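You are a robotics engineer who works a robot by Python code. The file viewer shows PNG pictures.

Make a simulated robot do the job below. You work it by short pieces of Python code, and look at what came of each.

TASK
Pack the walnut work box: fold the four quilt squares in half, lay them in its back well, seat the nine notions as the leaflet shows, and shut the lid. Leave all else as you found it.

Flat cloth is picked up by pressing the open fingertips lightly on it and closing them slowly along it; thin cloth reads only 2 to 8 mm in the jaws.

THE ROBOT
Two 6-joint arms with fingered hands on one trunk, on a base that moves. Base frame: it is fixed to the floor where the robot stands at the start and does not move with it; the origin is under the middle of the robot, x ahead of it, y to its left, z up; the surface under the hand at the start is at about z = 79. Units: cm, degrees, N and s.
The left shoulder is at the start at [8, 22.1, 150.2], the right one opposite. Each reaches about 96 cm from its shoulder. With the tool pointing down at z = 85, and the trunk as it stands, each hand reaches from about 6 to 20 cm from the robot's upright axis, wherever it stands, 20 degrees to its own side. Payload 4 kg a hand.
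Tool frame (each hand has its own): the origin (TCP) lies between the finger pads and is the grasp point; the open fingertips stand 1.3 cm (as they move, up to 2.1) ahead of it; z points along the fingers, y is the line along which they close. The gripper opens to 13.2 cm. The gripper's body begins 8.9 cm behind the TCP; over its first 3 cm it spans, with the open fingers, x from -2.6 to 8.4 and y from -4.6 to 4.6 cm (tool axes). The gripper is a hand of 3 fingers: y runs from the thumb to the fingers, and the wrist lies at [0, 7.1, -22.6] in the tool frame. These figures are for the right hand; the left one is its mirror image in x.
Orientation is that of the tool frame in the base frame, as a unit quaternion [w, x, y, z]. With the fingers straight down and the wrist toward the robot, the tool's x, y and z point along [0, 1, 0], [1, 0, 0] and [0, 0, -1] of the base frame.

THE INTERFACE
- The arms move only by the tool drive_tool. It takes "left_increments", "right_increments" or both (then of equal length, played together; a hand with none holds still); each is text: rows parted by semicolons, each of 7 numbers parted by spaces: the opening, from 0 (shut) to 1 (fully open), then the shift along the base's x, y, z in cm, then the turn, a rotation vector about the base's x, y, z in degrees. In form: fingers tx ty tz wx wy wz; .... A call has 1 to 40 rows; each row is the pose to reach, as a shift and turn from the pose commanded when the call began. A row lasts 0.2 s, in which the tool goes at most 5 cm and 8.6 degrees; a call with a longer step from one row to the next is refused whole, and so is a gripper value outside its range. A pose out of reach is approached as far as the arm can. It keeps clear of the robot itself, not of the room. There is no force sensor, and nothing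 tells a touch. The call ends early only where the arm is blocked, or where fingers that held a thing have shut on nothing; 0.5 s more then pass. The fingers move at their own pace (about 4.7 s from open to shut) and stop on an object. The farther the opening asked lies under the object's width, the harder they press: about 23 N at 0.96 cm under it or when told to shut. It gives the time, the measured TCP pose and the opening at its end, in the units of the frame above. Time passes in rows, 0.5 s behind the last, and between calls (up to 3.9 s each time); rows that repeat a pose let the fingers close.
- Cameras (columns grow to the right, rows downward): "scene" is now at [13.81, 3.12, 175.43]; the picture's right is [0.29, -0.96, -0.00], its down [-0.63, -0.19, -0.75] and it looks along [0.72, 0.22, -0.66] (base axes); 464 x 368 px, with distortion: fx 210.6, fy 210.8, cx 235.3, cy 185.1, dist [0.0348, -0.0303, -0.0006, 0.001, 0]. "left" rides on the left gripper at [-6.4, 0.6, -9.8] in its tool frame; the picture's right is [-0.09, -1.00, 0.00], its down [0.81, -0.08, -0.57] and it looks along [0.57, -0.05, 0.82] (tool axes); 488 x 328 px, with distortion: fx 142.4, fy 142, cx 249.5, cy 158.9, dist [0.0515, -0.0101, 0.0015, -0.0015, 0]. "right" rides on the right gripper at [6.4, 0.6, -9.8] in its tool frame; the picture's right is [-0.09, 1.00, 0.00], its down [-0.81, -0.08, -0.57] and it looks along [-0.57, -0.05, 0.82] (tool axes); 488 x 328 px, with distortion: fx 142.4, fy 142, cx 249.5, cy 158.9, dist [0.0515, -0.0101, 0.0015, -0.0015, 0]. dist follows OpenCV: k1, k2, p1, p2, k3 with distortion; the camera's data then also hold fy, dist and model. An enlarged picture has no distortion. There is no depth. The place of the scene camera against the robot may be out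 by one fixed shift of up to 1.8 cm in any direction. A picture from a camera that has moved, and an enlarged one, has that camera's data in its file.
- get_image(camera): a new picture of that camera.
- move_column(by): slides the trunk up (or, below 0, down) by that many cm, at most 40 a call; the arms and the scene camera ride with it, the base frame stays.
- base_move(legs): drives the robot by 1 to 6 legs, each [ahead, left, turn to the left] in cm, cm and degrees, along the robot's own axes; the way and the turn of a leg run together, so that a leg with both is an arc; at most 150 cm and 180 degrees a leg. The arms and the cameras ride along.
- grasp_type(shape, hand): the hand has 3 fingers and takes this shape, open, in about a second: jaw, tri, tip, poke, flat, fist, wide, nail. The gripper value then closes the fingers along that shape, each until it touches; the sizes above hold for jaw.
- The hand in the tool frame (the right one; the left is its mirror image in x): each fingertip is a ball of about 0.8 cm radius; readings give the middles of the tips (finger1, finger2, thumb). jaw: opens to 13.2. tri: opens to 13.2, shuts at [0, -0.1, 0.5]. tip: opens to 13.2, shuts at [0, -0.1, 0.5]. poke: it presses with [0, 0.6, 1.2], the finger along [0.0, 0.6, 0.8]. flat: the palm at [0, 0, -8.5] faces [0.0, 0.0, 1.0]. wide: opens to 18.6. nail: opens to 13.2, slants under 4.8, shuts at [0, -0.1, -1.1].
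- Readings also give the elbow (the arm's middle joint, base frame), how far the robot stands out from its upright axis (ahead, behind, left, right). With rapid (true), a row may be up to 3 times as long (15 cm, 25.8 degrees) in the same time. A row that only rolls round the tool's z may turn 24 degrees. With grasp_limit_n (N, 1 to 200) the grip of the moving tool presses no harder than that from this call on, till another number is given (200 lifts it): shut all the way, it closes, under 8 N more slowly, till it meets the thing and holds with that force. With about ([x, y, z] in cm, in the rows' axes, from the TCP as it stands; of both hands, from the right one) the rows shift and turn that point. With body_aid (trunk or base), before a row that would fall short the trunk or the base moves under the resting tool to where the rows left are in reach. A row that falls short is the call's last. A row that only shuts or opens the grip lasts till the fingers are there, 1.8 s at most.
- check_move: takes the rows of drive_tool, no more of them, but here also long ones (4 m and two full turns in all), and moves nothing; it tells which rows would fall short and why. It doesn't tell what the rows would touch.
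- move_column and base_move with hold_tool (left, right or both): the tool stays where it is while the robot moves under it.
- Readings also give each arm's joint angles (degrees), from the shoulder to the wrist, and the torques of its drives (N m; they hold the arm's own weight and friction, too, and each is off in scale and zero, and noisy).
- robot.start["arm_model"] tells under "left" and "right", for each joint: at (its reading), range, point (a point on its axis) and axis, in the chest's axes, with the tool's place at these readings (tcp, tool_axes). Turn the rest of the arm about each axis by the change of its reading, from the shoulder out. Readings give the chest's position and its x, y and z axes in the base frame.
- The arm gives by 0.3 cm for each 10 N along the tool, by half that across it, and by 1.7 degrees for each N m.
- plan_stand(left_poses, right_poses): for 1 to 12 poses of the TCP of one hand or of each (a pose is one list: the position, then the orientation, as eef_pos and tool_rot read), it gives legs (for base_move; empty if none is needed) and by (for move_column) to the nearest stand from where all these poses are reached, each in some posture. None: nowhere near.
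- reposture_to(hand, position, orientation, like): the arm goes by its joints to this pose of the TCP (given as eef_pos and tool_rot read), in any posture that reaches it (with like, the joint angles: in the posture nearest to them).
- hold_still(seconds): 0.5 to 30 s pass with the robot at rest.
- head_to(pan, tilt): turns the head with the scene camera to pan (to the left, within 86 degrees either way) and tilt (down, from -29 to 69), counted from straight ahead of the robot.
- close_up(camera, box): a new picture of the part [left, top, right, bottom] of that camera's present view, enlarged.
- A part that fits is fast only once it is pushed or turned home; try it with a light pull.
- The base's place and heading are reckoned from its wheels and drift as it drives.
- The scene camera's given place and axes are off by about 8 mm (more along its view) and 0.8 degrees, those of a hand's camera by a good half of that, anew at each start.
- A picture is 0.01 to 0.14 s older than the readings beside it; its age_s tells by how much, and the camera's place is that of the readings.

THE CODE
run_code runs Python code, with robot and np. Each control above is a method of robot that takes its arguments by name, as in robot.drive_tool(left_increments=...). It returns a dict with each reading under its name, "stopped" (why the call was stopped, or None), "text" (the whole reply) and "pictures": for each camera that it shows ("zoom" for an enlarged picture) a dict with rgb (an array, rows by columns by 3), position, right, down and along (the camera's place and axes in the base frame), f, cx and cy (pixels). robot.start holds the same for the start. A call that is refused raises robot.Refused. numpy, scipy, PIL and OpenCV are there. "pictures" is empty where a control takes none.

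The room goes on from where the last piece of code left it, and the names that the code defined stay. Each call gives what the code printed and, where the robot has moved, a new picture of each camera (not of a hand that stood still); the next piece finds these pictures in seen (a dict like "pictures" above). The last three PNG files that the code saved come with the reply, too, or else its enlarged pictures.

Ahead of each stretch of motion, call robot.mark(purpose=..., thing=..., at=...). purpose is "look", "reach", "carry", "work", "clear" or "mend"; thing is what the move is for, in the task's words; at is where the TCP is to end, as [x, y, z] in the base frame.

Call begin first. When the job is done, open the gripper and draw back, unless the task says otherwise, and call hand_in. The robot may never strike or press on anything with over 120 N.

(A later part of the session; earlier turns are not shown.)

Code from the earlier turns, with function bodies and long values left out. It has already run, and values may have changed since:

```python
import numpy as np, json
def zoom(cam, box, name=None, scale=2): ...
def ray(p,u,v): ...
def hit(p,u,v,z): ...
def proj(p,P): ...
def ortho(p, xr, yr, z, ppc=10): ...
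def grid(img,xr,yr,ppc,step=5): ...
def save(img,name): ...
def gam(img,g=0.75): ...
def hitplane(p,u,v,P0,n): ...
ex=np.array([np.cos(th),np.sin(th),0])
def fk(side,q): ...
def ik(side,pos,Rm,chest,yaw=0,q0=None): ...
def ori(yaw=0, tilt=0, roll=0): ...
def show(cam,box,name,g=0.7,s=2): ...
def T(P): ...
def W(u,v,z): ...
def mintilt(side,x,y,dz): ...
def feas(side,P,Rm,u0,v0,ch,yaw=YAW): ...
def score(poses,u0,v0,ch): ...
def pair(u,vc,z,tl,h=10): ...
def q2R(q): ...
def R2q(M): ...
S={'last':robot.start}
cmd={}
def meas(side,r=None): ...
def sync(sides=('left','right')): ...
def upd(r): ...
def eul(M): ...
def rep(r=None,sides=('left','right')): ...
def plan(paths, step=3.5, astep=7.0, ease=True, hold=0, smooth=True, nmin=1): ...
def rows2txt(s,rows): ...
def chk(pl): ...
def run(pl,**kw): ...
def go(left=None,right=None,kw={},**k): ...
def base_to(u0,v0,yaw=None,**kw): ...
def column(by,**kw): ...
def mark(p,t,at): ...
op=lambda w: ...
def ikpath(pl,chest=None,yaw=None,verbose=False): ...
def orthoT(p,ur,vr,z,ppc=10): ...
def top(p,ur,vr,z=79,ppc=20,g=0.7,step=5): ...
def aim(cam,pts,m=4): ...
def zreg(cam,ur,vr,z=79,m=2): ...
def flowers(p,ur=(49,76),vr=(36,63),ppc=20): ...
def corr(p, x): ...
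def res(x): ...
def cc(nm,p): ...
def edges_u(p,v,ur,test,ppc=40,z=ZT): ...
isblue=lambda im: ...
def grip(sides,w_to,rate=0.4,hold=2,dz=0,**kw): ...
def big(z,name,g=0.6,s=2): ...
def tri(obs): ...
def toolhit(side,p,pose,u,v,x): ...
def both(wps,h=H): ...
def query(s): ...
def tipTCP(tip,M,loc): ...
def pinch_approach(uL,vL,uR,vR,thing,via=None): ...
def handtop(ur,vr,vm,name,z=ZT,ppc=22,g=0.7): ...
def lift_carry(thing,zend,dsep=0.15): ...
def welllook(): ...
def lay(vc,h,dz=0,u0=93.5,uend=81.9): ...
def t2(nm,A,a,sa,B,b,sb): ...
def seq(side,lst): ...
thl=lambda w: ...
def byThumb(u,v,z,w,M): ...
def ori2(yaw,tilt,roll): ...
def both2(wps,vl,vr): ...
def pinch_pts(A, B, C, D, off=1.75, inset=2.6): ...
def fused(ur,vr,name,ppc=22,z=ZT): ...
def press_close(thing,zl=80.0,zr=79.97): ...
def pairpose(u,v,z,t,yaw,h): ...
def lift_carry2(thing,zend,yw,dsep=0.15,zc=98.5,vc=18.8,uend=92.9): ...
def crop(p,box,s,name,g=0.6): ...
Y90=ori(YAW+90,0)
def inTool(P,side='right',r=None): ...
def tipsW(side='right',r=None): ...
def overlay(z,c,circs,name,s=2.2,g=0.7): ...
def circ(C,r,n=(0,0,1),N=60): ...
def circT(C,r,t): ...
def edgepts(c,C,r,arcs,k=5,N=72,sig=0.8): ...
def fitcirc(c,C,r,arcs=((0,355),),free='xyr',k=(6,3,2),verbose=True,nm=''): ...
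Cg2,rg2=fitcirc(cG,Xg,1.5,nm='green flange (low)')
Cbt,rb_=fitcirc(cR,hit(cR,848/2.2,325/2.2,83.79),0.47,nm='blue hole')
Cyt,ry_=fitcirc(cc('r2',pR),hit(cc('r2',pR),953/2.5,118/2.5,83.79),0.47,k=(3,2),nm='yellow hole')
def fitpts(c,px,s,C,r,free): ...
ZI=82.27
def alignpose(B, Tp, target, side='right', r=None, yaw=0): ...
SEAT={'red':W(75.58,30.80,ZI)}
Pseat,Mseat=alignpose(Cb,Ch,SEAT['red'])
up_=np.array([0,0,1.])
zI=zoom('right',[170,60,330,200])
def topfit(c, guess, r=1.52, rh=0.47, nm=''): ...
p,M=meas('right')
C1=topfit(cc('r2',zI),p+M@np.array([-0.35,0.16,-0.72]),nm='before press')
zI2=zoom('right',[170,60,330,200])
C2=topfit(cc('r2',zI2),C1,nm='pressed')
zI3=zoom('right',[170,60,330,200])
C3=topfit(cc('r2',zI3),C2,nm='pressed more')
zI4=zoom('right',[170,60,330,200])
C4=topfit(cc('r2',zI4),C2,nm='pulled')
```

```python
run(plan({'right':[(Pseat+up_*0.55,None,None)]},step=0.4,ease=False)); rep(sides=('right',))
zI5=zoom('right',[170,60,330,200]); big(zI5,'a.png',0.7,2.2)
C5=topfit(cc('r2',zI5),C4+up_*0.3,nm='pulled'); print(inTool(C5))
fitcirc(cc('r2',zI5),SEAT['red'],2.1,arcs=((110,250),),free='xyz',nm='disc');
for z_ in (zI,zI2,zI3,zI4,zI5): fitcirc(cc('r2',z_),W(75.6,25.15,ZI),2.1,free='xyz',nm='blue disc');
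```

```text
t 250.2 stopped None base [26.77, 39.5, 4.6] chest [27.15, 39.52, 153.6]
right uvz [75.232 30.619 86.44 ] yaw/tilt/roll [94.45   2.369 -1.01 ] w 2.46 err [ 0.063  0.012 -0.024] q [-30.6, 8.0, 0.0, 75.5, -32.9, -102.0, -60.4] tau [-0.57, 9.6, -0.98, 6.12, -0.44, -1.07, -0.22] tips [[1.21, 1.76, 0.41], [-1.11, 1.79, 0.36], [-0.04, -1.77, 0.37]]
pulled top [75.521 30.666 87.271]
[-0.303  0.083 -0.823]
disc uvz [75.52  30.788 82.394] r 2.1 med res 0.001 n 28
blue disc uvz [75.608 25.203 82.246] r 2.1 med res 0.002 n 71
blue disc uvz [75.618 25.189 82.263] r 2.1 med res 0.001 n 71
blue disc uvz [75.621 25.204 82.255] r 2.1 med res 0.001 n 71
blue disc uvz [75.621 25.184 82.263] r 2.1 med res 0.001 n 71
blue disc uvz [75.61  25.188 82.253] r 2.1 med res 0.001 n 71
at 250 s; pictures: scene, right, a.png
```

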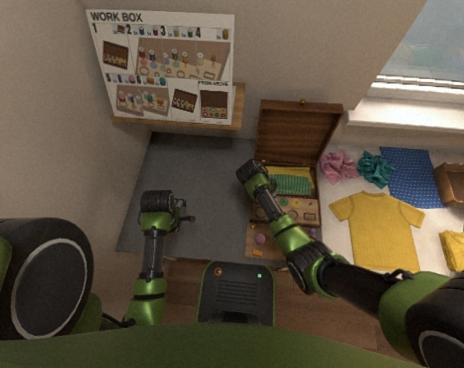

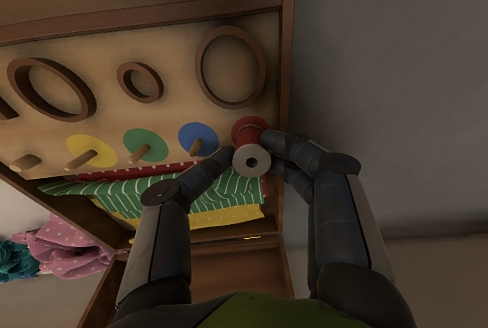

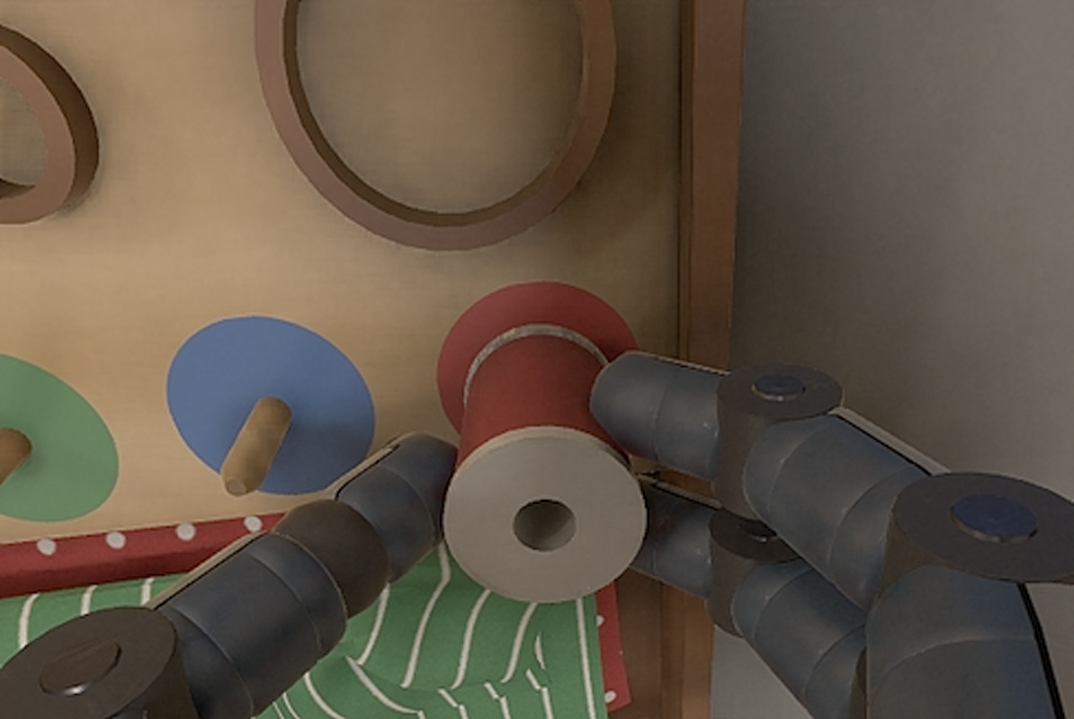

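```python
Ps2=Pseat+W(0.0,0.07,0)
mark('work','red spool',Ps2)
pl=plan({'right':[(Ps2+up_*3.2,None,None),(Ps2+up_*2.2,None,None),(Ps2-up_*0.2,None,None),(Ps2-up_*1.35,None,None)]},step=[1.0,0.6,1.0,0.4],smooth=False,ease=False,hold=2)
run(pl); rep(sides=('right',))
z6=zoom('right',[170,60,330,200]); C6=topfit(cc('r2',z6),C3,nm='pressed'); print(inTool(C6))
big(z6,'a.png',0.7,2.2)
fitcirc(cc('r2',z6),W(75.6,25.15,ZI),2.1,free='xyz',nm='blue disc');
```

```text
t 252.7 stopped None base [26.76, 39.49, 4.5] chest [26.86, 39.49, 153.62]
right uvz [75.324 30.762 85.48 ] yaw/tilt/roll [94.447  2.246 -1.234] w 2.56 err [0.149 0.092 0.916] q [-30.7, 8.9, 0.0, 72.5, -32.8, -100.2, -59.1] tau [0.16, 3.6, -0.55, 0.47, 0.8, 0.9, 0.25] tips [[1.21, 1.76, 0.41], [-1.11, 1.79, 0.36], [-0.04, -1.77, 0.37]]
pressed top [75.576 30.814 86.65 ]
[-0.277  0.099 -1.161]
blue disc uvz [75.627 25.198 82.26 ] r 2.1 med res 0.002 n 71
at 253 s; pictures: scene, right, a.png
```

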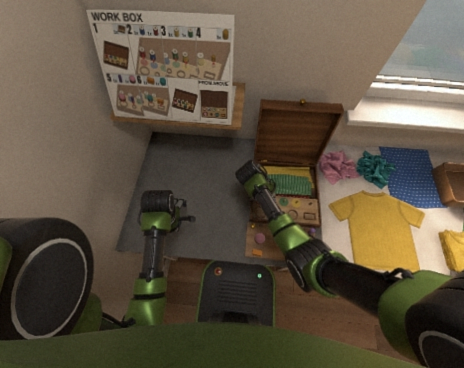

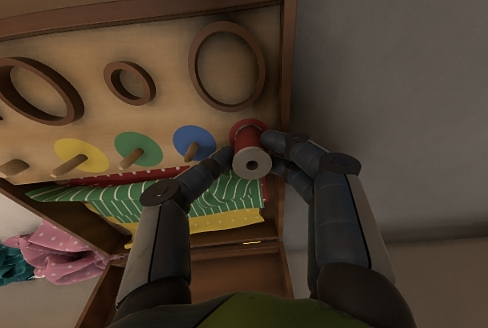

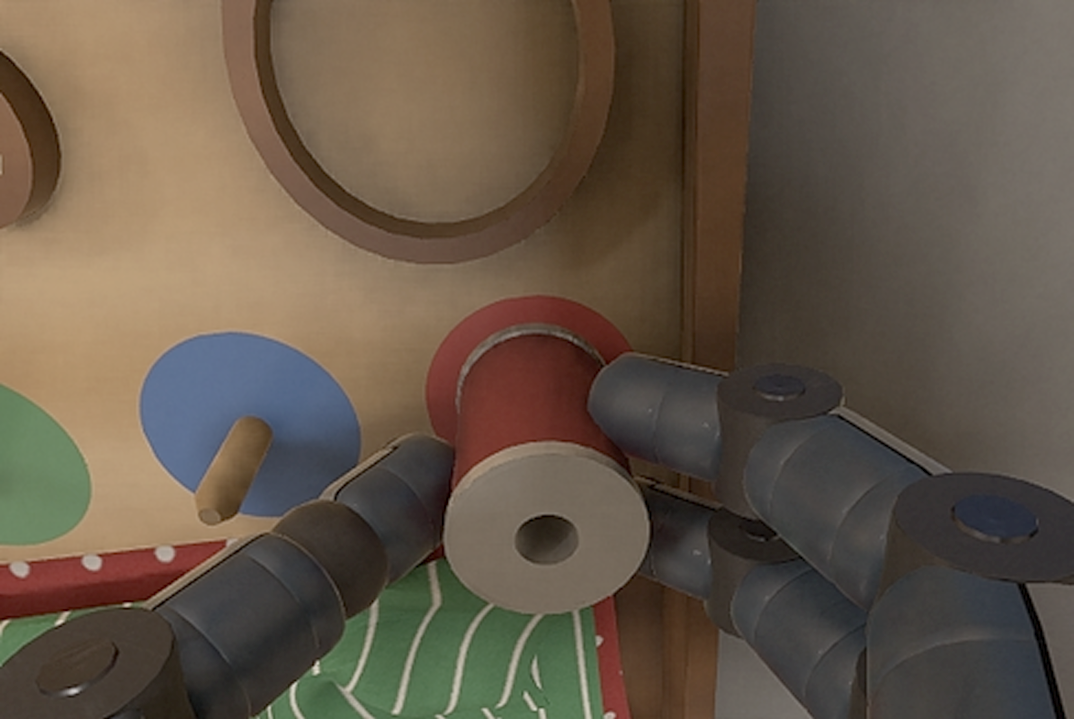

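```python
run(plan({'right':[(Ps2+up_*0.05,None,None)]},step=0.45,ease=False)); rep(sides=('right',))
z7=zoom('right',[170,60,330,200]); C7=topfit(cc('r2',z7),C6,nm='pulled'); print(inTool(C7))
big(z7,'a.png',0.7,2.2)
fitcirc(cc('r2',z7),W(75.6,25.15,ZI),2.1,free='xyz',nm='blue disc');
```

```text
t 253.9 stopped None base [26.77, 39.5, 4.6] chest [27.16, 39.51, 153.58]
right uvz [75.265 30.656 85.95 ] yaw/tilt/roll [94.915  2.379 -0.676] w 2.43 err [ 0.099 -0.018 -0.014] q [-30.6, 8.4, 0.0, 74.2, -32.8, -101.2, -60.5] tau [-0.8, 9.66, -0.01, 6.44, -0.45, -0.85, -0.14] tips [[1.17, 1.94, 0.48], [-1.16, 1.9, 0.42], [-0.04, -1.77, 0.37]]
pulled top [75.566 30.828 86.828]
[-0.312  0.207 -0.867]
blue disc uvz [75.616 25.208 82.285] r 2.1 med res 0.002 n 71
at 254 s; pictures: scene, right, a.png
```

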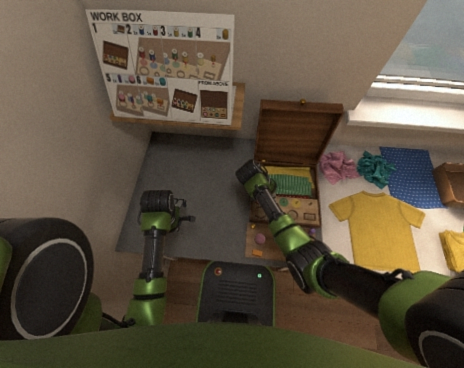

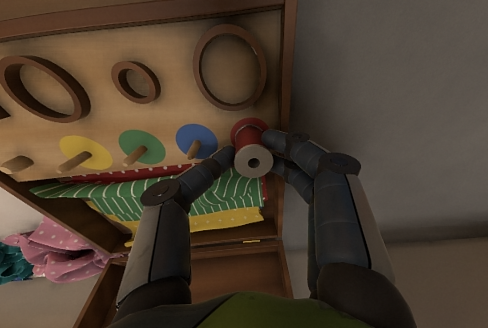

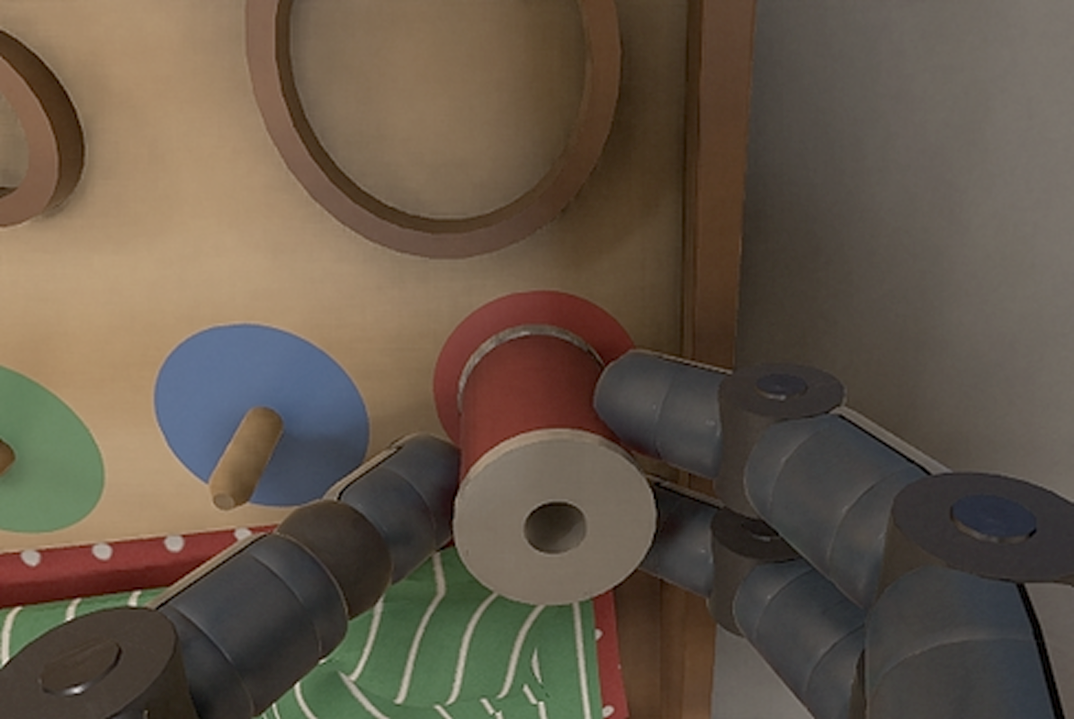

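```python
def rows_open(side,w,n=None):
    return [(cmd[side][0],cmd[side][1],op(w))]
def release_and(next_wp,w,steps,side='right',**k):
    # one row that opens the grip, then the way on
    pl=plan({side:[(a,b,op(w) if c is None else c) for a,b,c in next_wp]},step=steps,**k)
    pl[side]=rows_open(side,w)*2+pl[side]
    return run(pl)
mark('carry','red spool',Ps2-up_*0.4)
run(plan({'right':[(Ps2-up_*0.4,None,None)]},step=0.45,ease=False))
mark('clear','red spool',Ps2+up_*3)
grip(['right'],3.9,rate=2,hold=1); rep(sides=('right',))
z8=zoom('right',[170,60,330,200]); C8=topfit(cc('r2',z8),C6,nm='released'); big(z8,'a.png',0.7,2.2)
OB={'blue':Cbt,'yellow':Cyt,'green':Cg2}
GOFF=W(-0.39,-0.10,0)
Pg=OB['blue']+GOFF; Pg[2]=82.95
mark('reach','blue spool',Pg)
p0=cmd['right'][0]
pl=plan({'right':[(p0+up_*2.8,None,None),(p0+W(-1.2,-1.0,4.3),Y90,None),(Pg+W(1.5,1.3,6.0),None,None),(Pg+up_*3.0,None,None),(Pg,None,None)]},step=[1.8,2.5,4,2.2,1.5])
run(pl); rep(sides=('right',))
zB=zoom('right',[170,60,330,200]); big(zB,'b.png',0.7,2.2)
Cq,_=fitcirc(cc('r2',zB),OB['blue'],0.47,nm='blue hole'); print(inTool(Cq))
```

```text
t 256.0 stopped None base [26.76, 39.49, 4.5] chest [27.11, 39.49, 153.6]
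right uvz [75.223 30.629 85.57 ] yaw/tilt/roll [94.915  2.379 -0.676] w 3.94 err [ 0.059 -0.048  0.056] q [-30.6, 8.6, 0.0, 73.2, -32.8, -100.6, -60.1] tau [-1.23, 11.63, -0.82, 6.97, -0.58, -0.22, 0.1] tips [[1.19, 2.71, 0.5], [-1.22, 2.86, 0.56], [0.01, -2.82, 0.39]]
released top [75.551 30.77  86.644]
t 259.5 stopped None base [26.77, 39.49, 4.5] chest [27.0, 39.41, 153.6]
right uvz [58.105 15.862 83.02 ] yaw/tilt/roll [94.472  0.348  0.101] w 3.97 err [ 0.014 -0.014  0.07 ] q [-21.3, -22.4, 0.0, 98.6, -36.5, -92.6, -64.7] tau [0.22, 0.03, -0.35, 6.21, -0.39, -0.13, 0.18] tips [[1.19, 2.71, 0.5], [-1.22, 2.86, 0.56], [0.01, -2.82, 0.39]]
blue hole uvz [58.568 15.907 83.79 ] r 0.475 med res 0.0 n 71
[-0.461  0.052 -0.771]
at 259 s; pictures: scene, right, a.png, b.png
```

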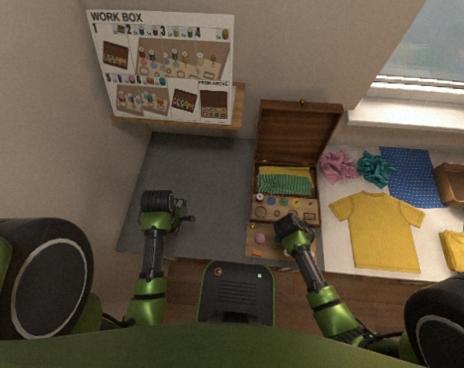

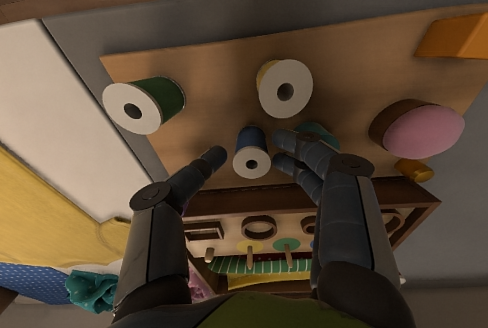

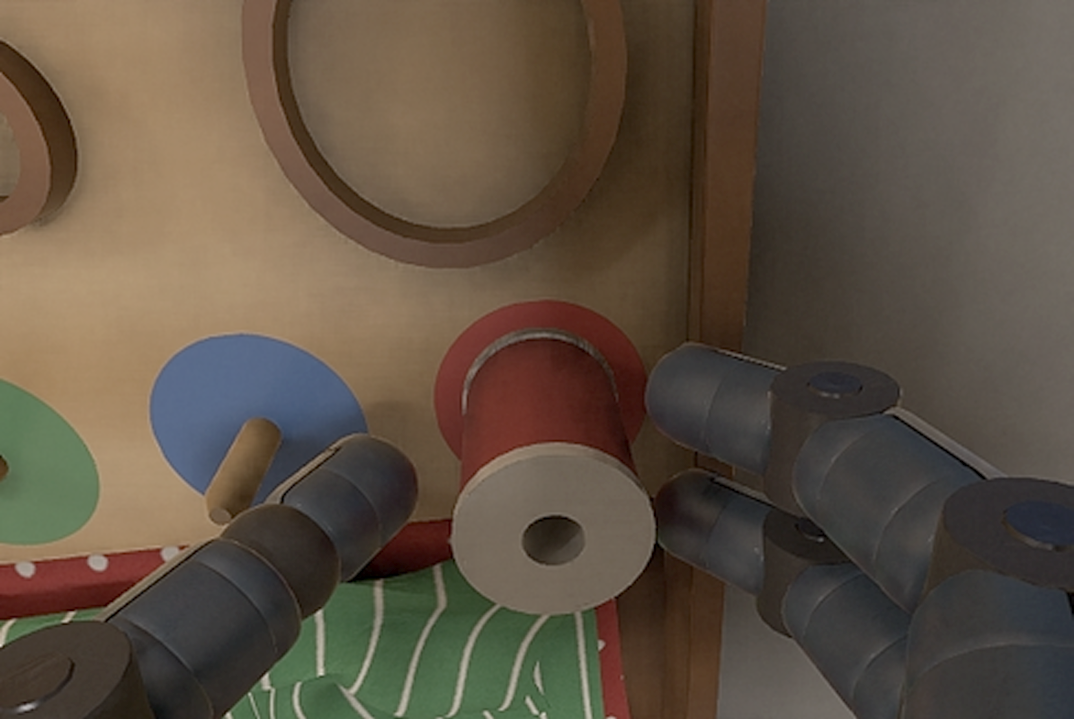

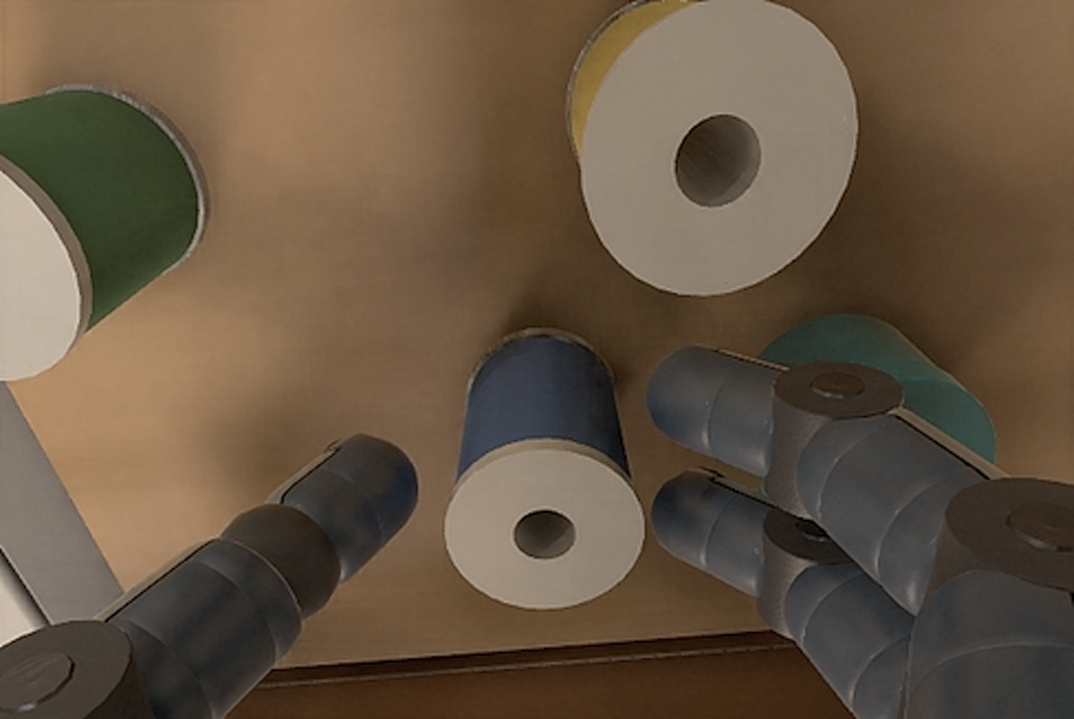

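```python
grip(['right'],1.4,rate=0.5,hold=1); rep(sides=('right',))
SEAT['blue']=W(75.62,25.2,ZI)
p0=cmd['right'][0]; Ph=SEAT['blue']+GOFF; Ph[2]=89.5
mark('carry','blue spool',Ph-up_*3.8)
pl=plan({'right':[(p0+up_*3.0,None,None),(p0+W(1.2,0.5,6.3),None,None),(Ph+W(-2,-1,1.0),None,None),(Ph,None,None)]},step=[2,2.5,3.5,1.5])
run(pl); rep(sides=('right',))
zH=zoom('right',[170,60,330,200]); big(zH,'a.png',0.7,2.2)
zH2=zoom('right',[222,108,282,148]); big(zH2,'b.png',0.7,2.2)
```

```text
t 261.4 stopped None base [26.77, 39.49, 4.5] chest [27.01, 39.41, 153.6]
right uvz [58.097 15.883 83.01 ] yaw/tilt/roll [94.472  0.348  0.101] w 2.46 err [0.004 0.006 0.06 ] q [-21.3, -22.4, 0.0, 98.6, -36.4, -92.6, -64.7] tau [-1.09, 0.7, -0.58, 6.58, -0.52, -0.23, 0.18] tips [[1.15, 1.97, 0.5], [-1.28, 1.99, 0.44], [0.04, -1.73, 0.21]]
t 264.1 stopped None base [26.77, 39.49, 4.5] chest [27.13, 39.47, 153.6]
right uvz [75.334 25.152 89.56 ] yaw/tilt/roll [94.472  0.353  0.216] w 2.46 err [0.1  0.06 0.06] q [-24.6, 4.6, 0.0, 84.5, -36.8, -105.0, -69.9] tau [-0.59, 10.38, -0.25, 6.79, -0.51, 0.04, 0.17] tips [[1.26, 1.9, 0.37], [-1.28, 1.99, 0.44], [0.04, -1.73, 0.21]]
at 264 s; pictures: scene, right, a.png, b.png
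```

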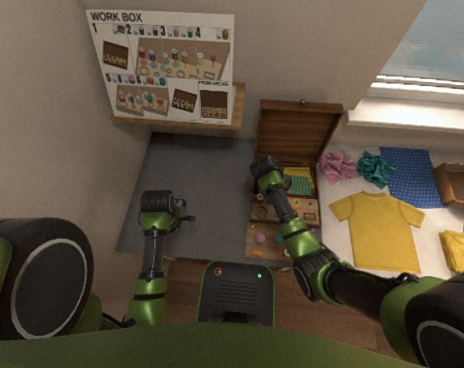

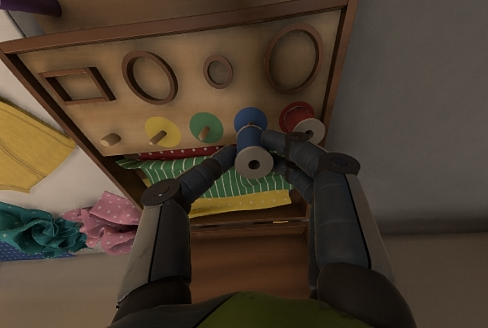

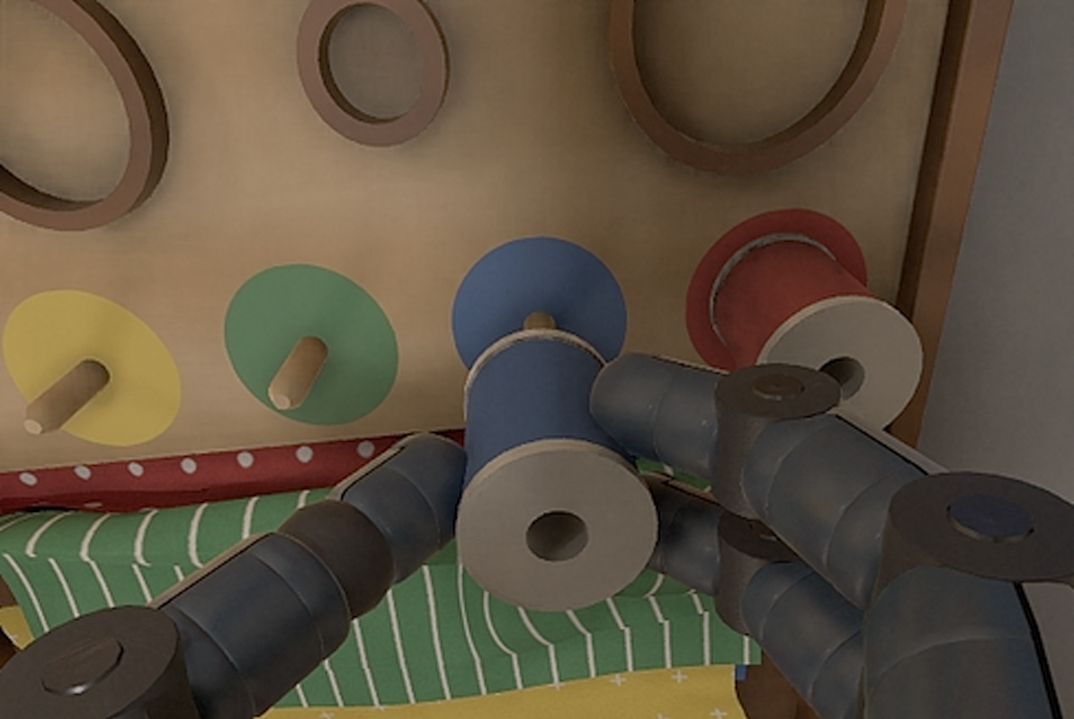

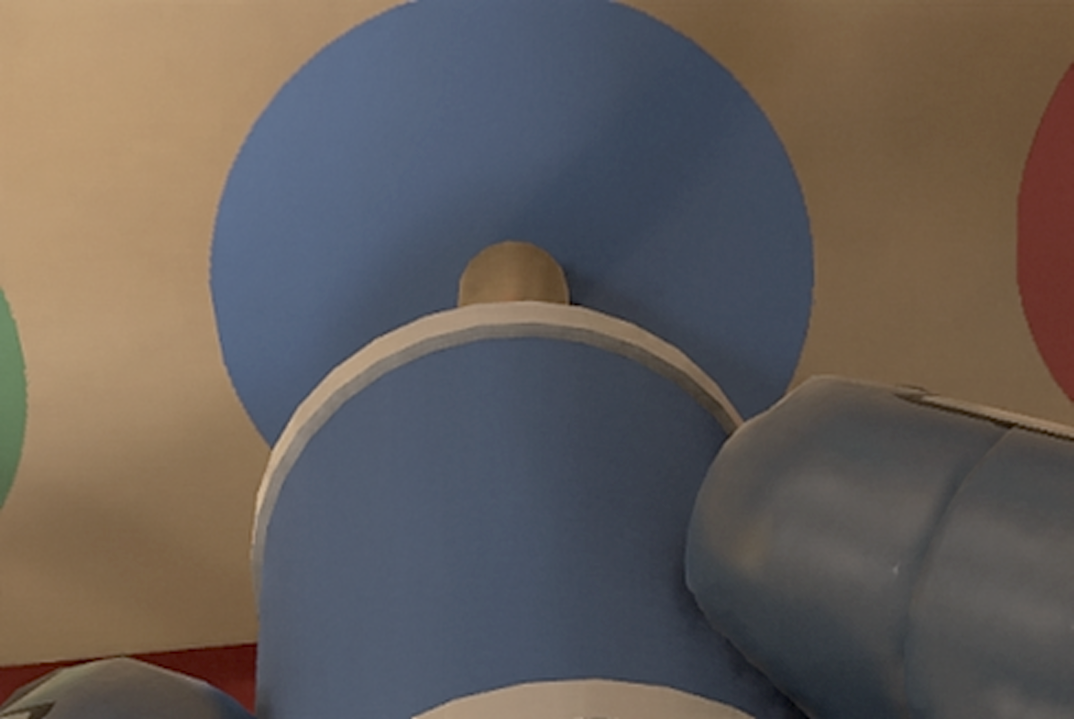

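```python
def heldspool(zH,zH2,px,zgrasp):
    cH=cc('r2',zH); p,M=meas('right')
    g=p+M@np.array([-0.4,0.18,-(83.79-zgrasp)])
    Ct,_=fitcirc(cH,g,1.53,arcs=((-100,100),),k=(8,4,2),nm='top flange')
    Ch,_=fitcirc(cH,Ct,0.47,nm='hole')
    Cb,_=fitpts(cc('r2',zH2),px,2.2,Ch-[0,0,4.40],1.52,'xy')
    print('tool',inTool(Ch),inTool(Cb))
    return Cb,Ch
Cb,Ch=heldspool(zH,zH2,[(250,560),(258,490),(292,417),(345,358),(405,322),(470,303),(530,300),(600,312),(665,347),(715,391),(742,422)],83.01)
cH=cc('r2',zH)
Cd,_=fitcirc(cH,SEAT['blue'],2.1,arcs=((85,275),),nm='blue disc')
Cd2,_=fitcirc(cH,W(75.62,19.55,ZI),2.1,nm='green disc')
Cd3,_=fitcirc(cH,W(75.62,13.9,ZI),2.1,k=(10,6,3,2),nm='yellow disc')
SEAT['blue']=Cd; SEAT['green']=Cd2; SEAT['yellow']=Cd3
Pseat,Mseat=alignpose(Cb,Ch,SEAT['blue']); print(T(Pseat),eul(Mseat),T(cmd['right'][0]))
zA2=zoom('right',[10,10,290,200]); big(zA2,'a.png',0.7,2.4)
```

```text
top flange uvz [75.817 25.352 90.34 ] r 1.557 med res 0.009 n 40
hole uvz [75.839 25.388 90.34 ] r 0.481 med res 0.009 n 71
[75.748 25.171 85.94 ] 1.52 res [ 0.017 -0.005 -0.017 -0.006  0.002  0.007  0.008  0.013 -0.01  -0.013  0.007]
tool [-0.5    0.243 -0.78 ] [-0.427 -0.001  3.619]
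blue disc uvz [75.591 25.196 82.27 ] r 2.1 med res 0.001 n 38
green disc uvz [75.632 19.6   82.27 ] r 2.098 med res 0.001 n 71
yellow disc uvz [75.679 14.006 82.27 ] r 2.099 med res 0.0 n 64
lean deg 3.06
[74.999 24.947 85.816] [94.671  2.827 -1.176] [75.23 25.1  89.5 ]
at 264 s; pictures: a.png
```

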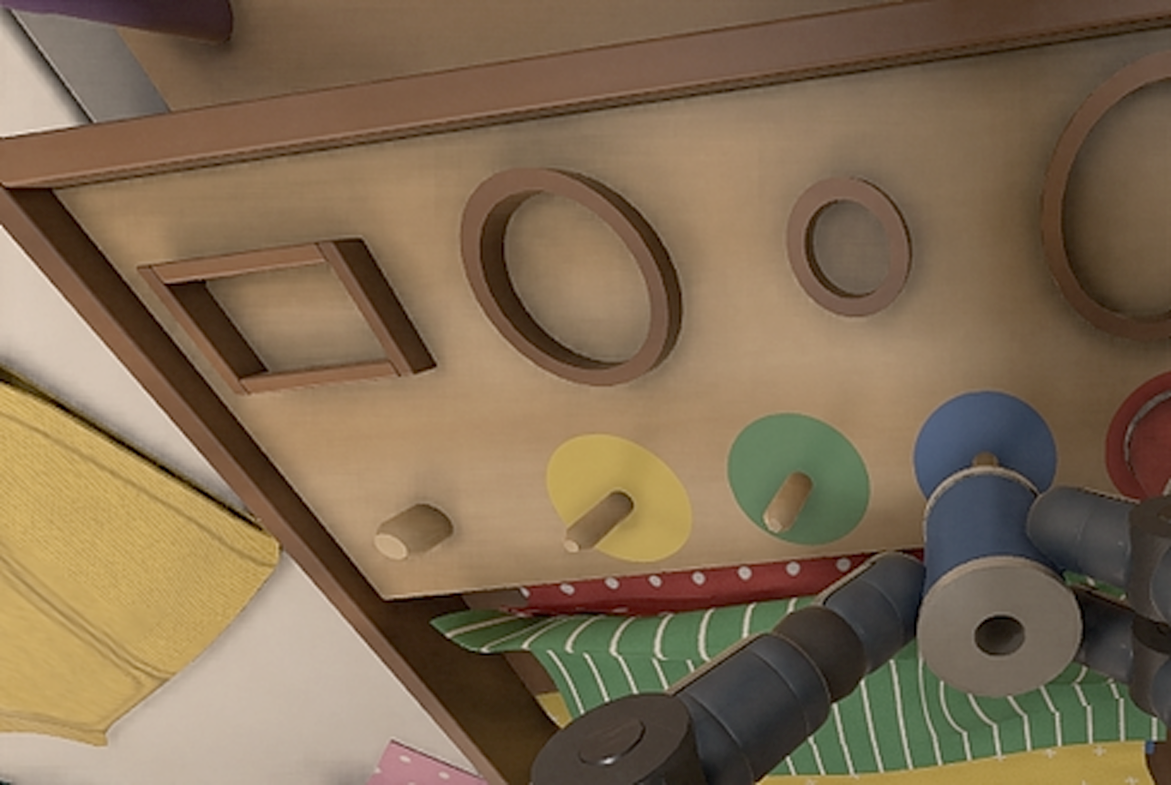

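```python
Ch2=Ch-ex*0.07
Pseat,Mseat=alignpose(Cb,Ch2,SEAT['blue'])
mark('carry','blue spool',Pseat-up_*0.5)
pl=plan({'right':[(Pseat+up_*3.15,Mseat,None),(Pseat+up_*2.1,None,None),(Pseat+up_*0.0,None,None),(Pseat-up_*0.55,None,None)]},step=[0.55,0.55,1.05,0.55],smooth=False,ease=False)
run(pl); rep(sides=('right',))
z6=zoom('right',[170,60,330,200]); C6=topfit(cc('r2',z6),SEAT['blue']+up_*4.38,nm='pressed'); print(inTool(C6))
big(z6,'a.png',0.7,2.2)
```

```text
lean deg 2.84
t 265.7 stopped None base [26.77, 39.49, 4.5] chest [26.98, 39.46, 153.62]
right uvz [75.182 25.004 85.62 ] yaw/tilt/roll [94.579  3.087 -0.238] w 2.46 err [0.12  0.067 0.347] q [-23.1, 4.5, 0.0, 78.4, -33.9, -97.7, -66.8] tau [-0.38, 8.54, -0.22, 4.21, 0.14, 0.16, 0.19] tips [[1.26, 1.9, 0.37], [-1.28, 1.99, 0.44], [0.04, -1.73, 0.21]]
pressed top [75.576 25.191 86.628]
[-0.398  0.241 -0.995]
at 266 s; pictures: scene, right, a.png
```

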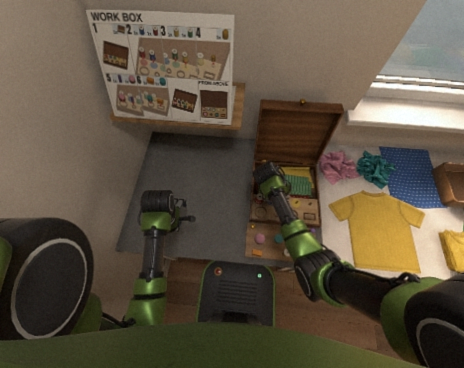

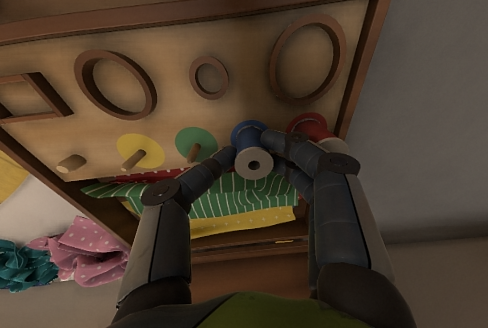

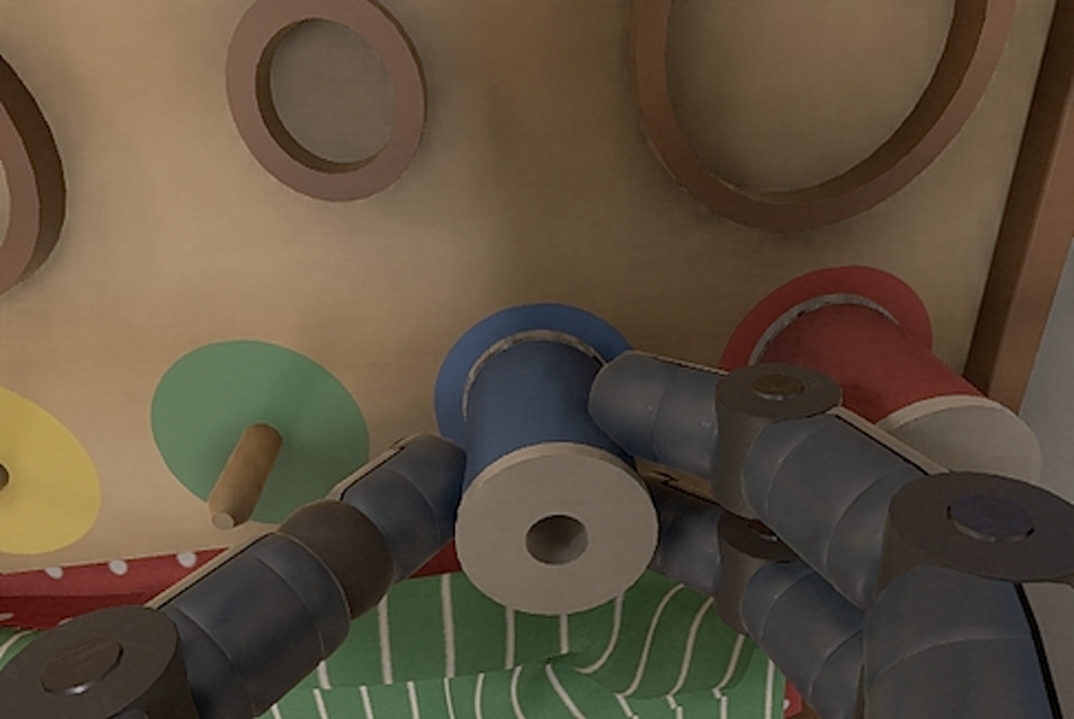

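```python
def to_spool(name,thing,wopen=3.8):
    Pg=OB[name]+GOFF; Pg[2]=82.95
    mark('reach',thing,Pg)
    p0=cmd['right'][0]; d=Pg-p0; d[2]=0; d/=np.linalg.norm(d)
    pl=plan({'right':[(p0+up_*3.0,None,None),(p0+d*1.6+up_*4.5,Y90,None),(Pg-d*2+up_*6.0,None,None),(Pg+up_*3.0,None,None),(Pg,None,None)]},step=[1.8,2.5,4,2.2,1.5])
    run(pl); rep(sides=('right',))
    zB=zoom('right',[170,60,330,200]); big(zB,'b.png',0.7,2.2)
    Cq,_=fitcirc(cc('r2',zB),OB[name],0.47,nm='hole'); print(inTool(Cq))
mark('clear','blue spool',cmd['right'][0]+up_*3)
grip(['right'],3.8,rate=2,hold=0)
GOFF=W(-0.33,-0.12,0)
to_spool('green','green spool')
```

```text
t 270.4 stopped None base [26.77, 39.49, 4.5] chest [26.97, 39.4, 153.6]
right uvz [53.376  9.107 83.01 ] yaw/tilt/roll [94.472  0.238  0.22 ] w 3.78 err [0.007 0.039 0.06 ] q [-4.1, -31.0, 0.0, 103.5, -40.5, -79.4, -75.6] tau [-0.17, -2.2, -1.16, 6.34, -0.51, 0.12, 0.12] tips [[1.22, 2.7, 0.6], [-1.14, 2.73, 0.55], [0.04, -2.85, 0.33]]
hole uvz [53.78   9.203 83.792] r 0.474 med res 0.0 n 71
[-0.401  0.101 -0.783]
at 270 s; pictures: scene, right, b.png
```

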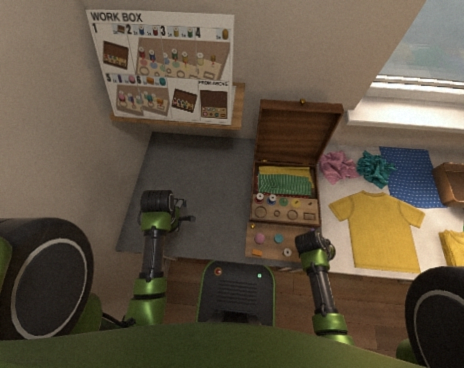

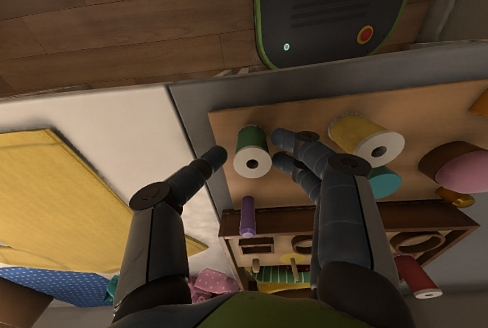

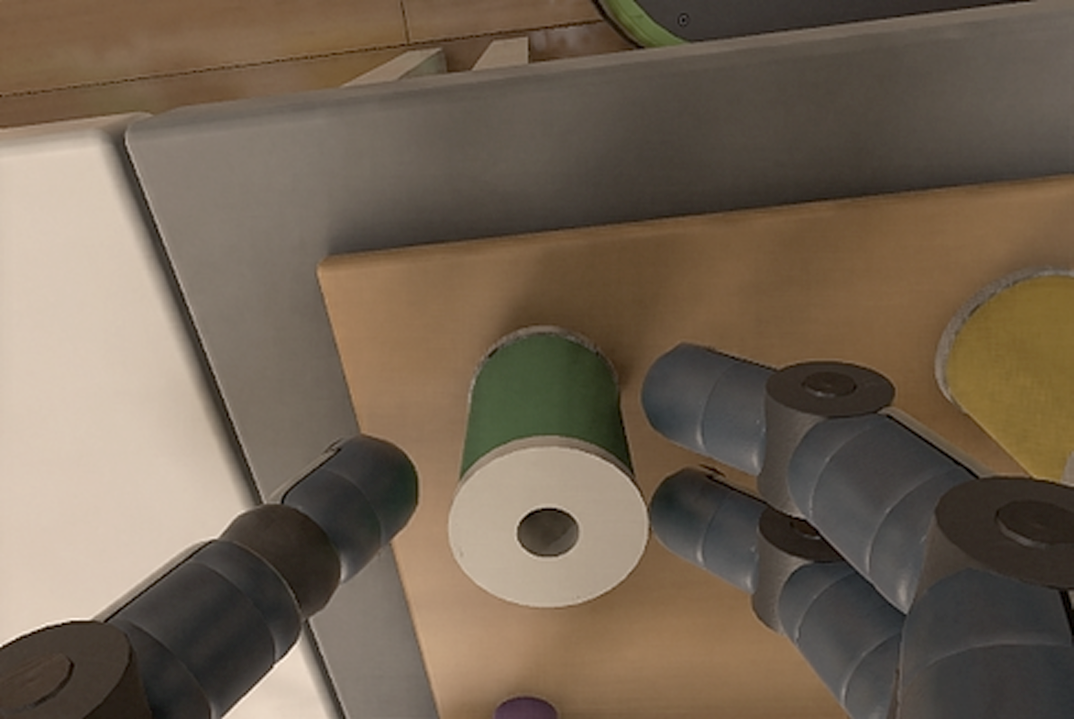

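```python
MH=Mseat.copy(); HOFF=Pseat-SEAT['blue']; print(T(HOFF))
def carry_spool(name,thing):
    grip(['right'],1.4,rate=0.5,hold=1); rep(sides=('right',))
    zg=meas('right')[0][2]
    p0=cmd['right'][0]; Ph=SEAT[name]+HOFF+W(0.03,0,3.5)
    d=Ph-p0; d[2]=0; d/=np.linalg.norm(d)
    mark('carry',thing,Ph-up_*4.0)
    pl=plan({'right':[(p0+up_*3.0,None,None),(p0+d*1.5+up_*6.3,None,None),(Ph-d*2.2+up_*1.0,MH,None),(Ph,None,None)]},step=[2,2.5,3.5,1.5])
    run(pl); rep(sides=('right',))
    zH=zoom('right',[170,60,330,200]); big(zH,'a.png',0.7,2.2)
    zH2=zoom('right',[222,108,282,148]); big(zH2,'b.png',0.7,2.2)
    return zH,zH2,zg
zH,zH2,zg=carry_spool('green','green spool')
```

```text
[-0.535 -0.249  3.553]
t 272.4 stopped None base [26.77, 39.49, 4.5] chest [26.97, 39.4, 153.6]
right uvz [53.366  9.108 83.   ] yaw/tilt/roll [94.586  0.238  0.22 ] w 2.5 err [-0.003  0.039  0.05 ] q [-4.1, -31.0, 0.0, 103.5, -40.5, -79.4, -75.6] tau [-0.97, -2.05, -0.76, 6.85, -0.55, 0.0, -0.04] tips [[1.24, 1.81, 0.42], [-1.21, 1.85, 0.54], [-0.01, -1.74, 0.15]]
t 275.4 stopped None base [26.77, 39.49, 4.6] chest [27.09, 39.44, 153.6]
right uvz [75.203 19.403 89.34 ] yaw/tilt/roll [94.474  2.872  0.117] w 2.5 err [0.071 0.059 0.017] q [-15.5, 0.7, 0.0, 89.2, -36.0, -99.3, -77.2] tau [-1.0, 9.55, -0.37, 7.03, -0.39, 0.06, 0.12] tips [[1.24, 1.81, 0.42], [-1.2, 1.88, 0.44], [-0.01, -1.74, 0.15]]
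at 275 s; pictures: scene, right, a.png, b.png
```

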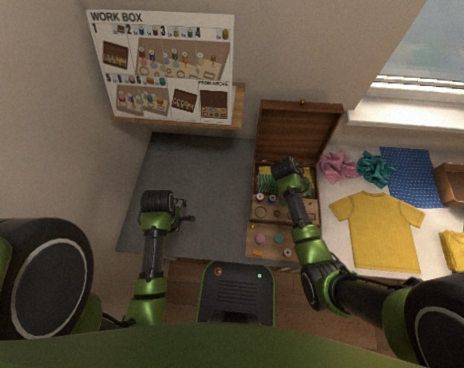

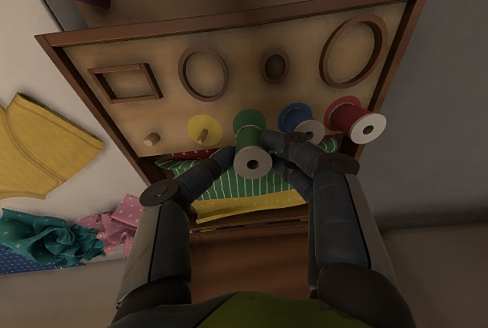

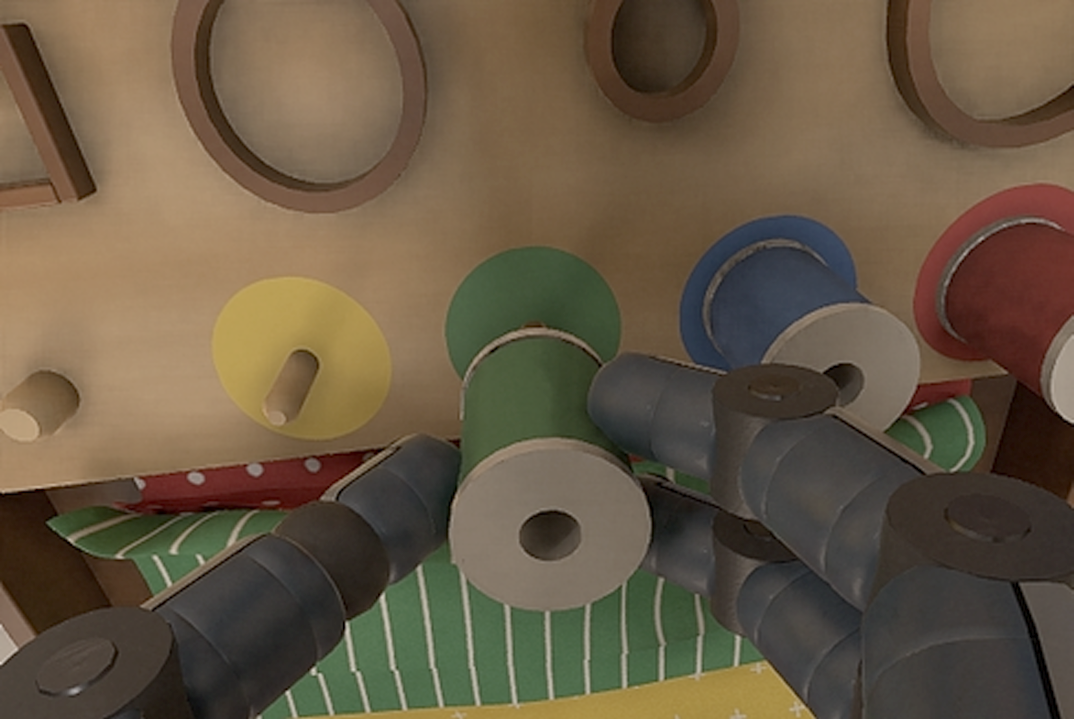

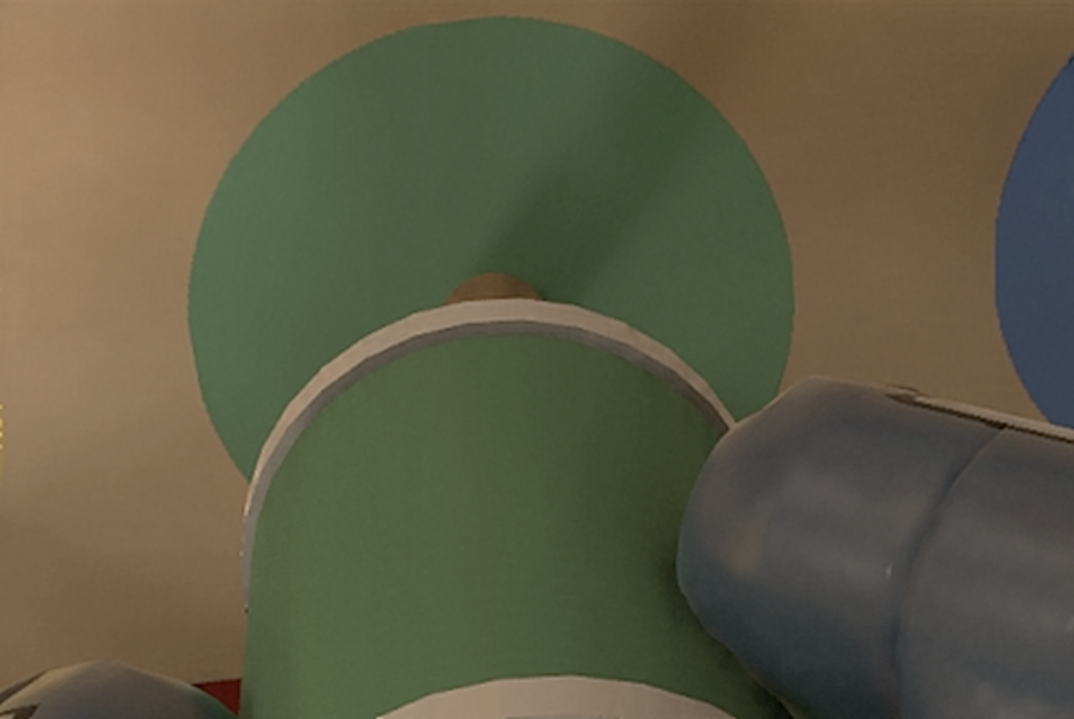

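```python
def seat_spool(name,thing,px):
    Cb,Ch=heldspool(zH,zH2,px,zg)
    Cd,_=fitcirc(cc('r2',zH),SEAT[name],2.1,arcs=((85,275),),nm='disc'); SEAT[name]=Cd
    Ps,Ms=alignpose(Cb,Ch-ex*0.07,Cd); dl=T(Ps-cmd['right'][0]); print('shift',dl,eul(Ms))
    assert np.hypot(dl[0],dl[1])<0.4
    mark('carry',thing,Ps-up_*0.5)
    pl=plan({'right':[(Ps+up_*3.0,Ms,None),(Ps+up_*2.1,None,None),(Ps,None,None),(Ps-up_*0.55,None,None)]},step=[0.55,0.5,1.05,0.55],smooth=False,ease=False)
    run(pl); rep(sides=('right',))
    z6=zoom('right',[170,60,330,200]); C6=topfit(cc('r2',z6),Cd+up_*4.38,nm='pressed'); print(inTool(C6))
    big(z6,'a.png',0.7,2.2)
zA3=zoom('right',[70,30,240,170]); sA3=dict(S['last'])
seat_spool('green','green spool',[(240,560),(248,490),(282,415),(335,356),(395,320),(460,301),(520,298),(590,310),(655,344),(705,389),(733,424)])
big(zA3,'b.png',0.7,2.2);
```

```text
top flange uvz [75.668 19.492 90.137] r 1.549 med res 0.008 n 40
hole uvz [75.668 19.489 90.137] r 0.482 med res 0.0 n 71
[75.598 19.515 85.737] 1.52 res [ 0.003 -0.013 -0.014  0.001  0.008  0.01   0.007  0.008 -0.011 -0.016 -0.   ]
tool [-0.463  0.127 -0.793] [-0.403 -0.068  3.603]
disc uvz [75.609 19.613 82.27 ] r 2.103 med res 0.001 n 38
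lean deg 0.34
shift [ 0.011  0.119 -3.467] [94.695  2.492 -0.258]
t 277.1 stopped None base [26.77, 39.49, 4.5] chest [26.98, 39.47, 153.62]
right uvz [75.267 19.569 85.61 ] yaw/tilt/roll [94.471  2.867  0.003] w 2.53 err [0.119 0.109 0.303] q [-15.7, 1.9, 0.0, 81.4, -35.6, -94.0, -73.2] tau [-0.79, 6.73, -0.06, 4.64, 0.07, 0.28, 0.16] tips [[1.24, 1.81, 0.42], [-1.2, 1.88, 0.44], [-0.01, -1.74, 0.15]]
pressed top [75.61  19.67  86.644]
[-0.343  0.155 -1.027]
at 277 s; pictures: scene, right, a.png, b.png
```

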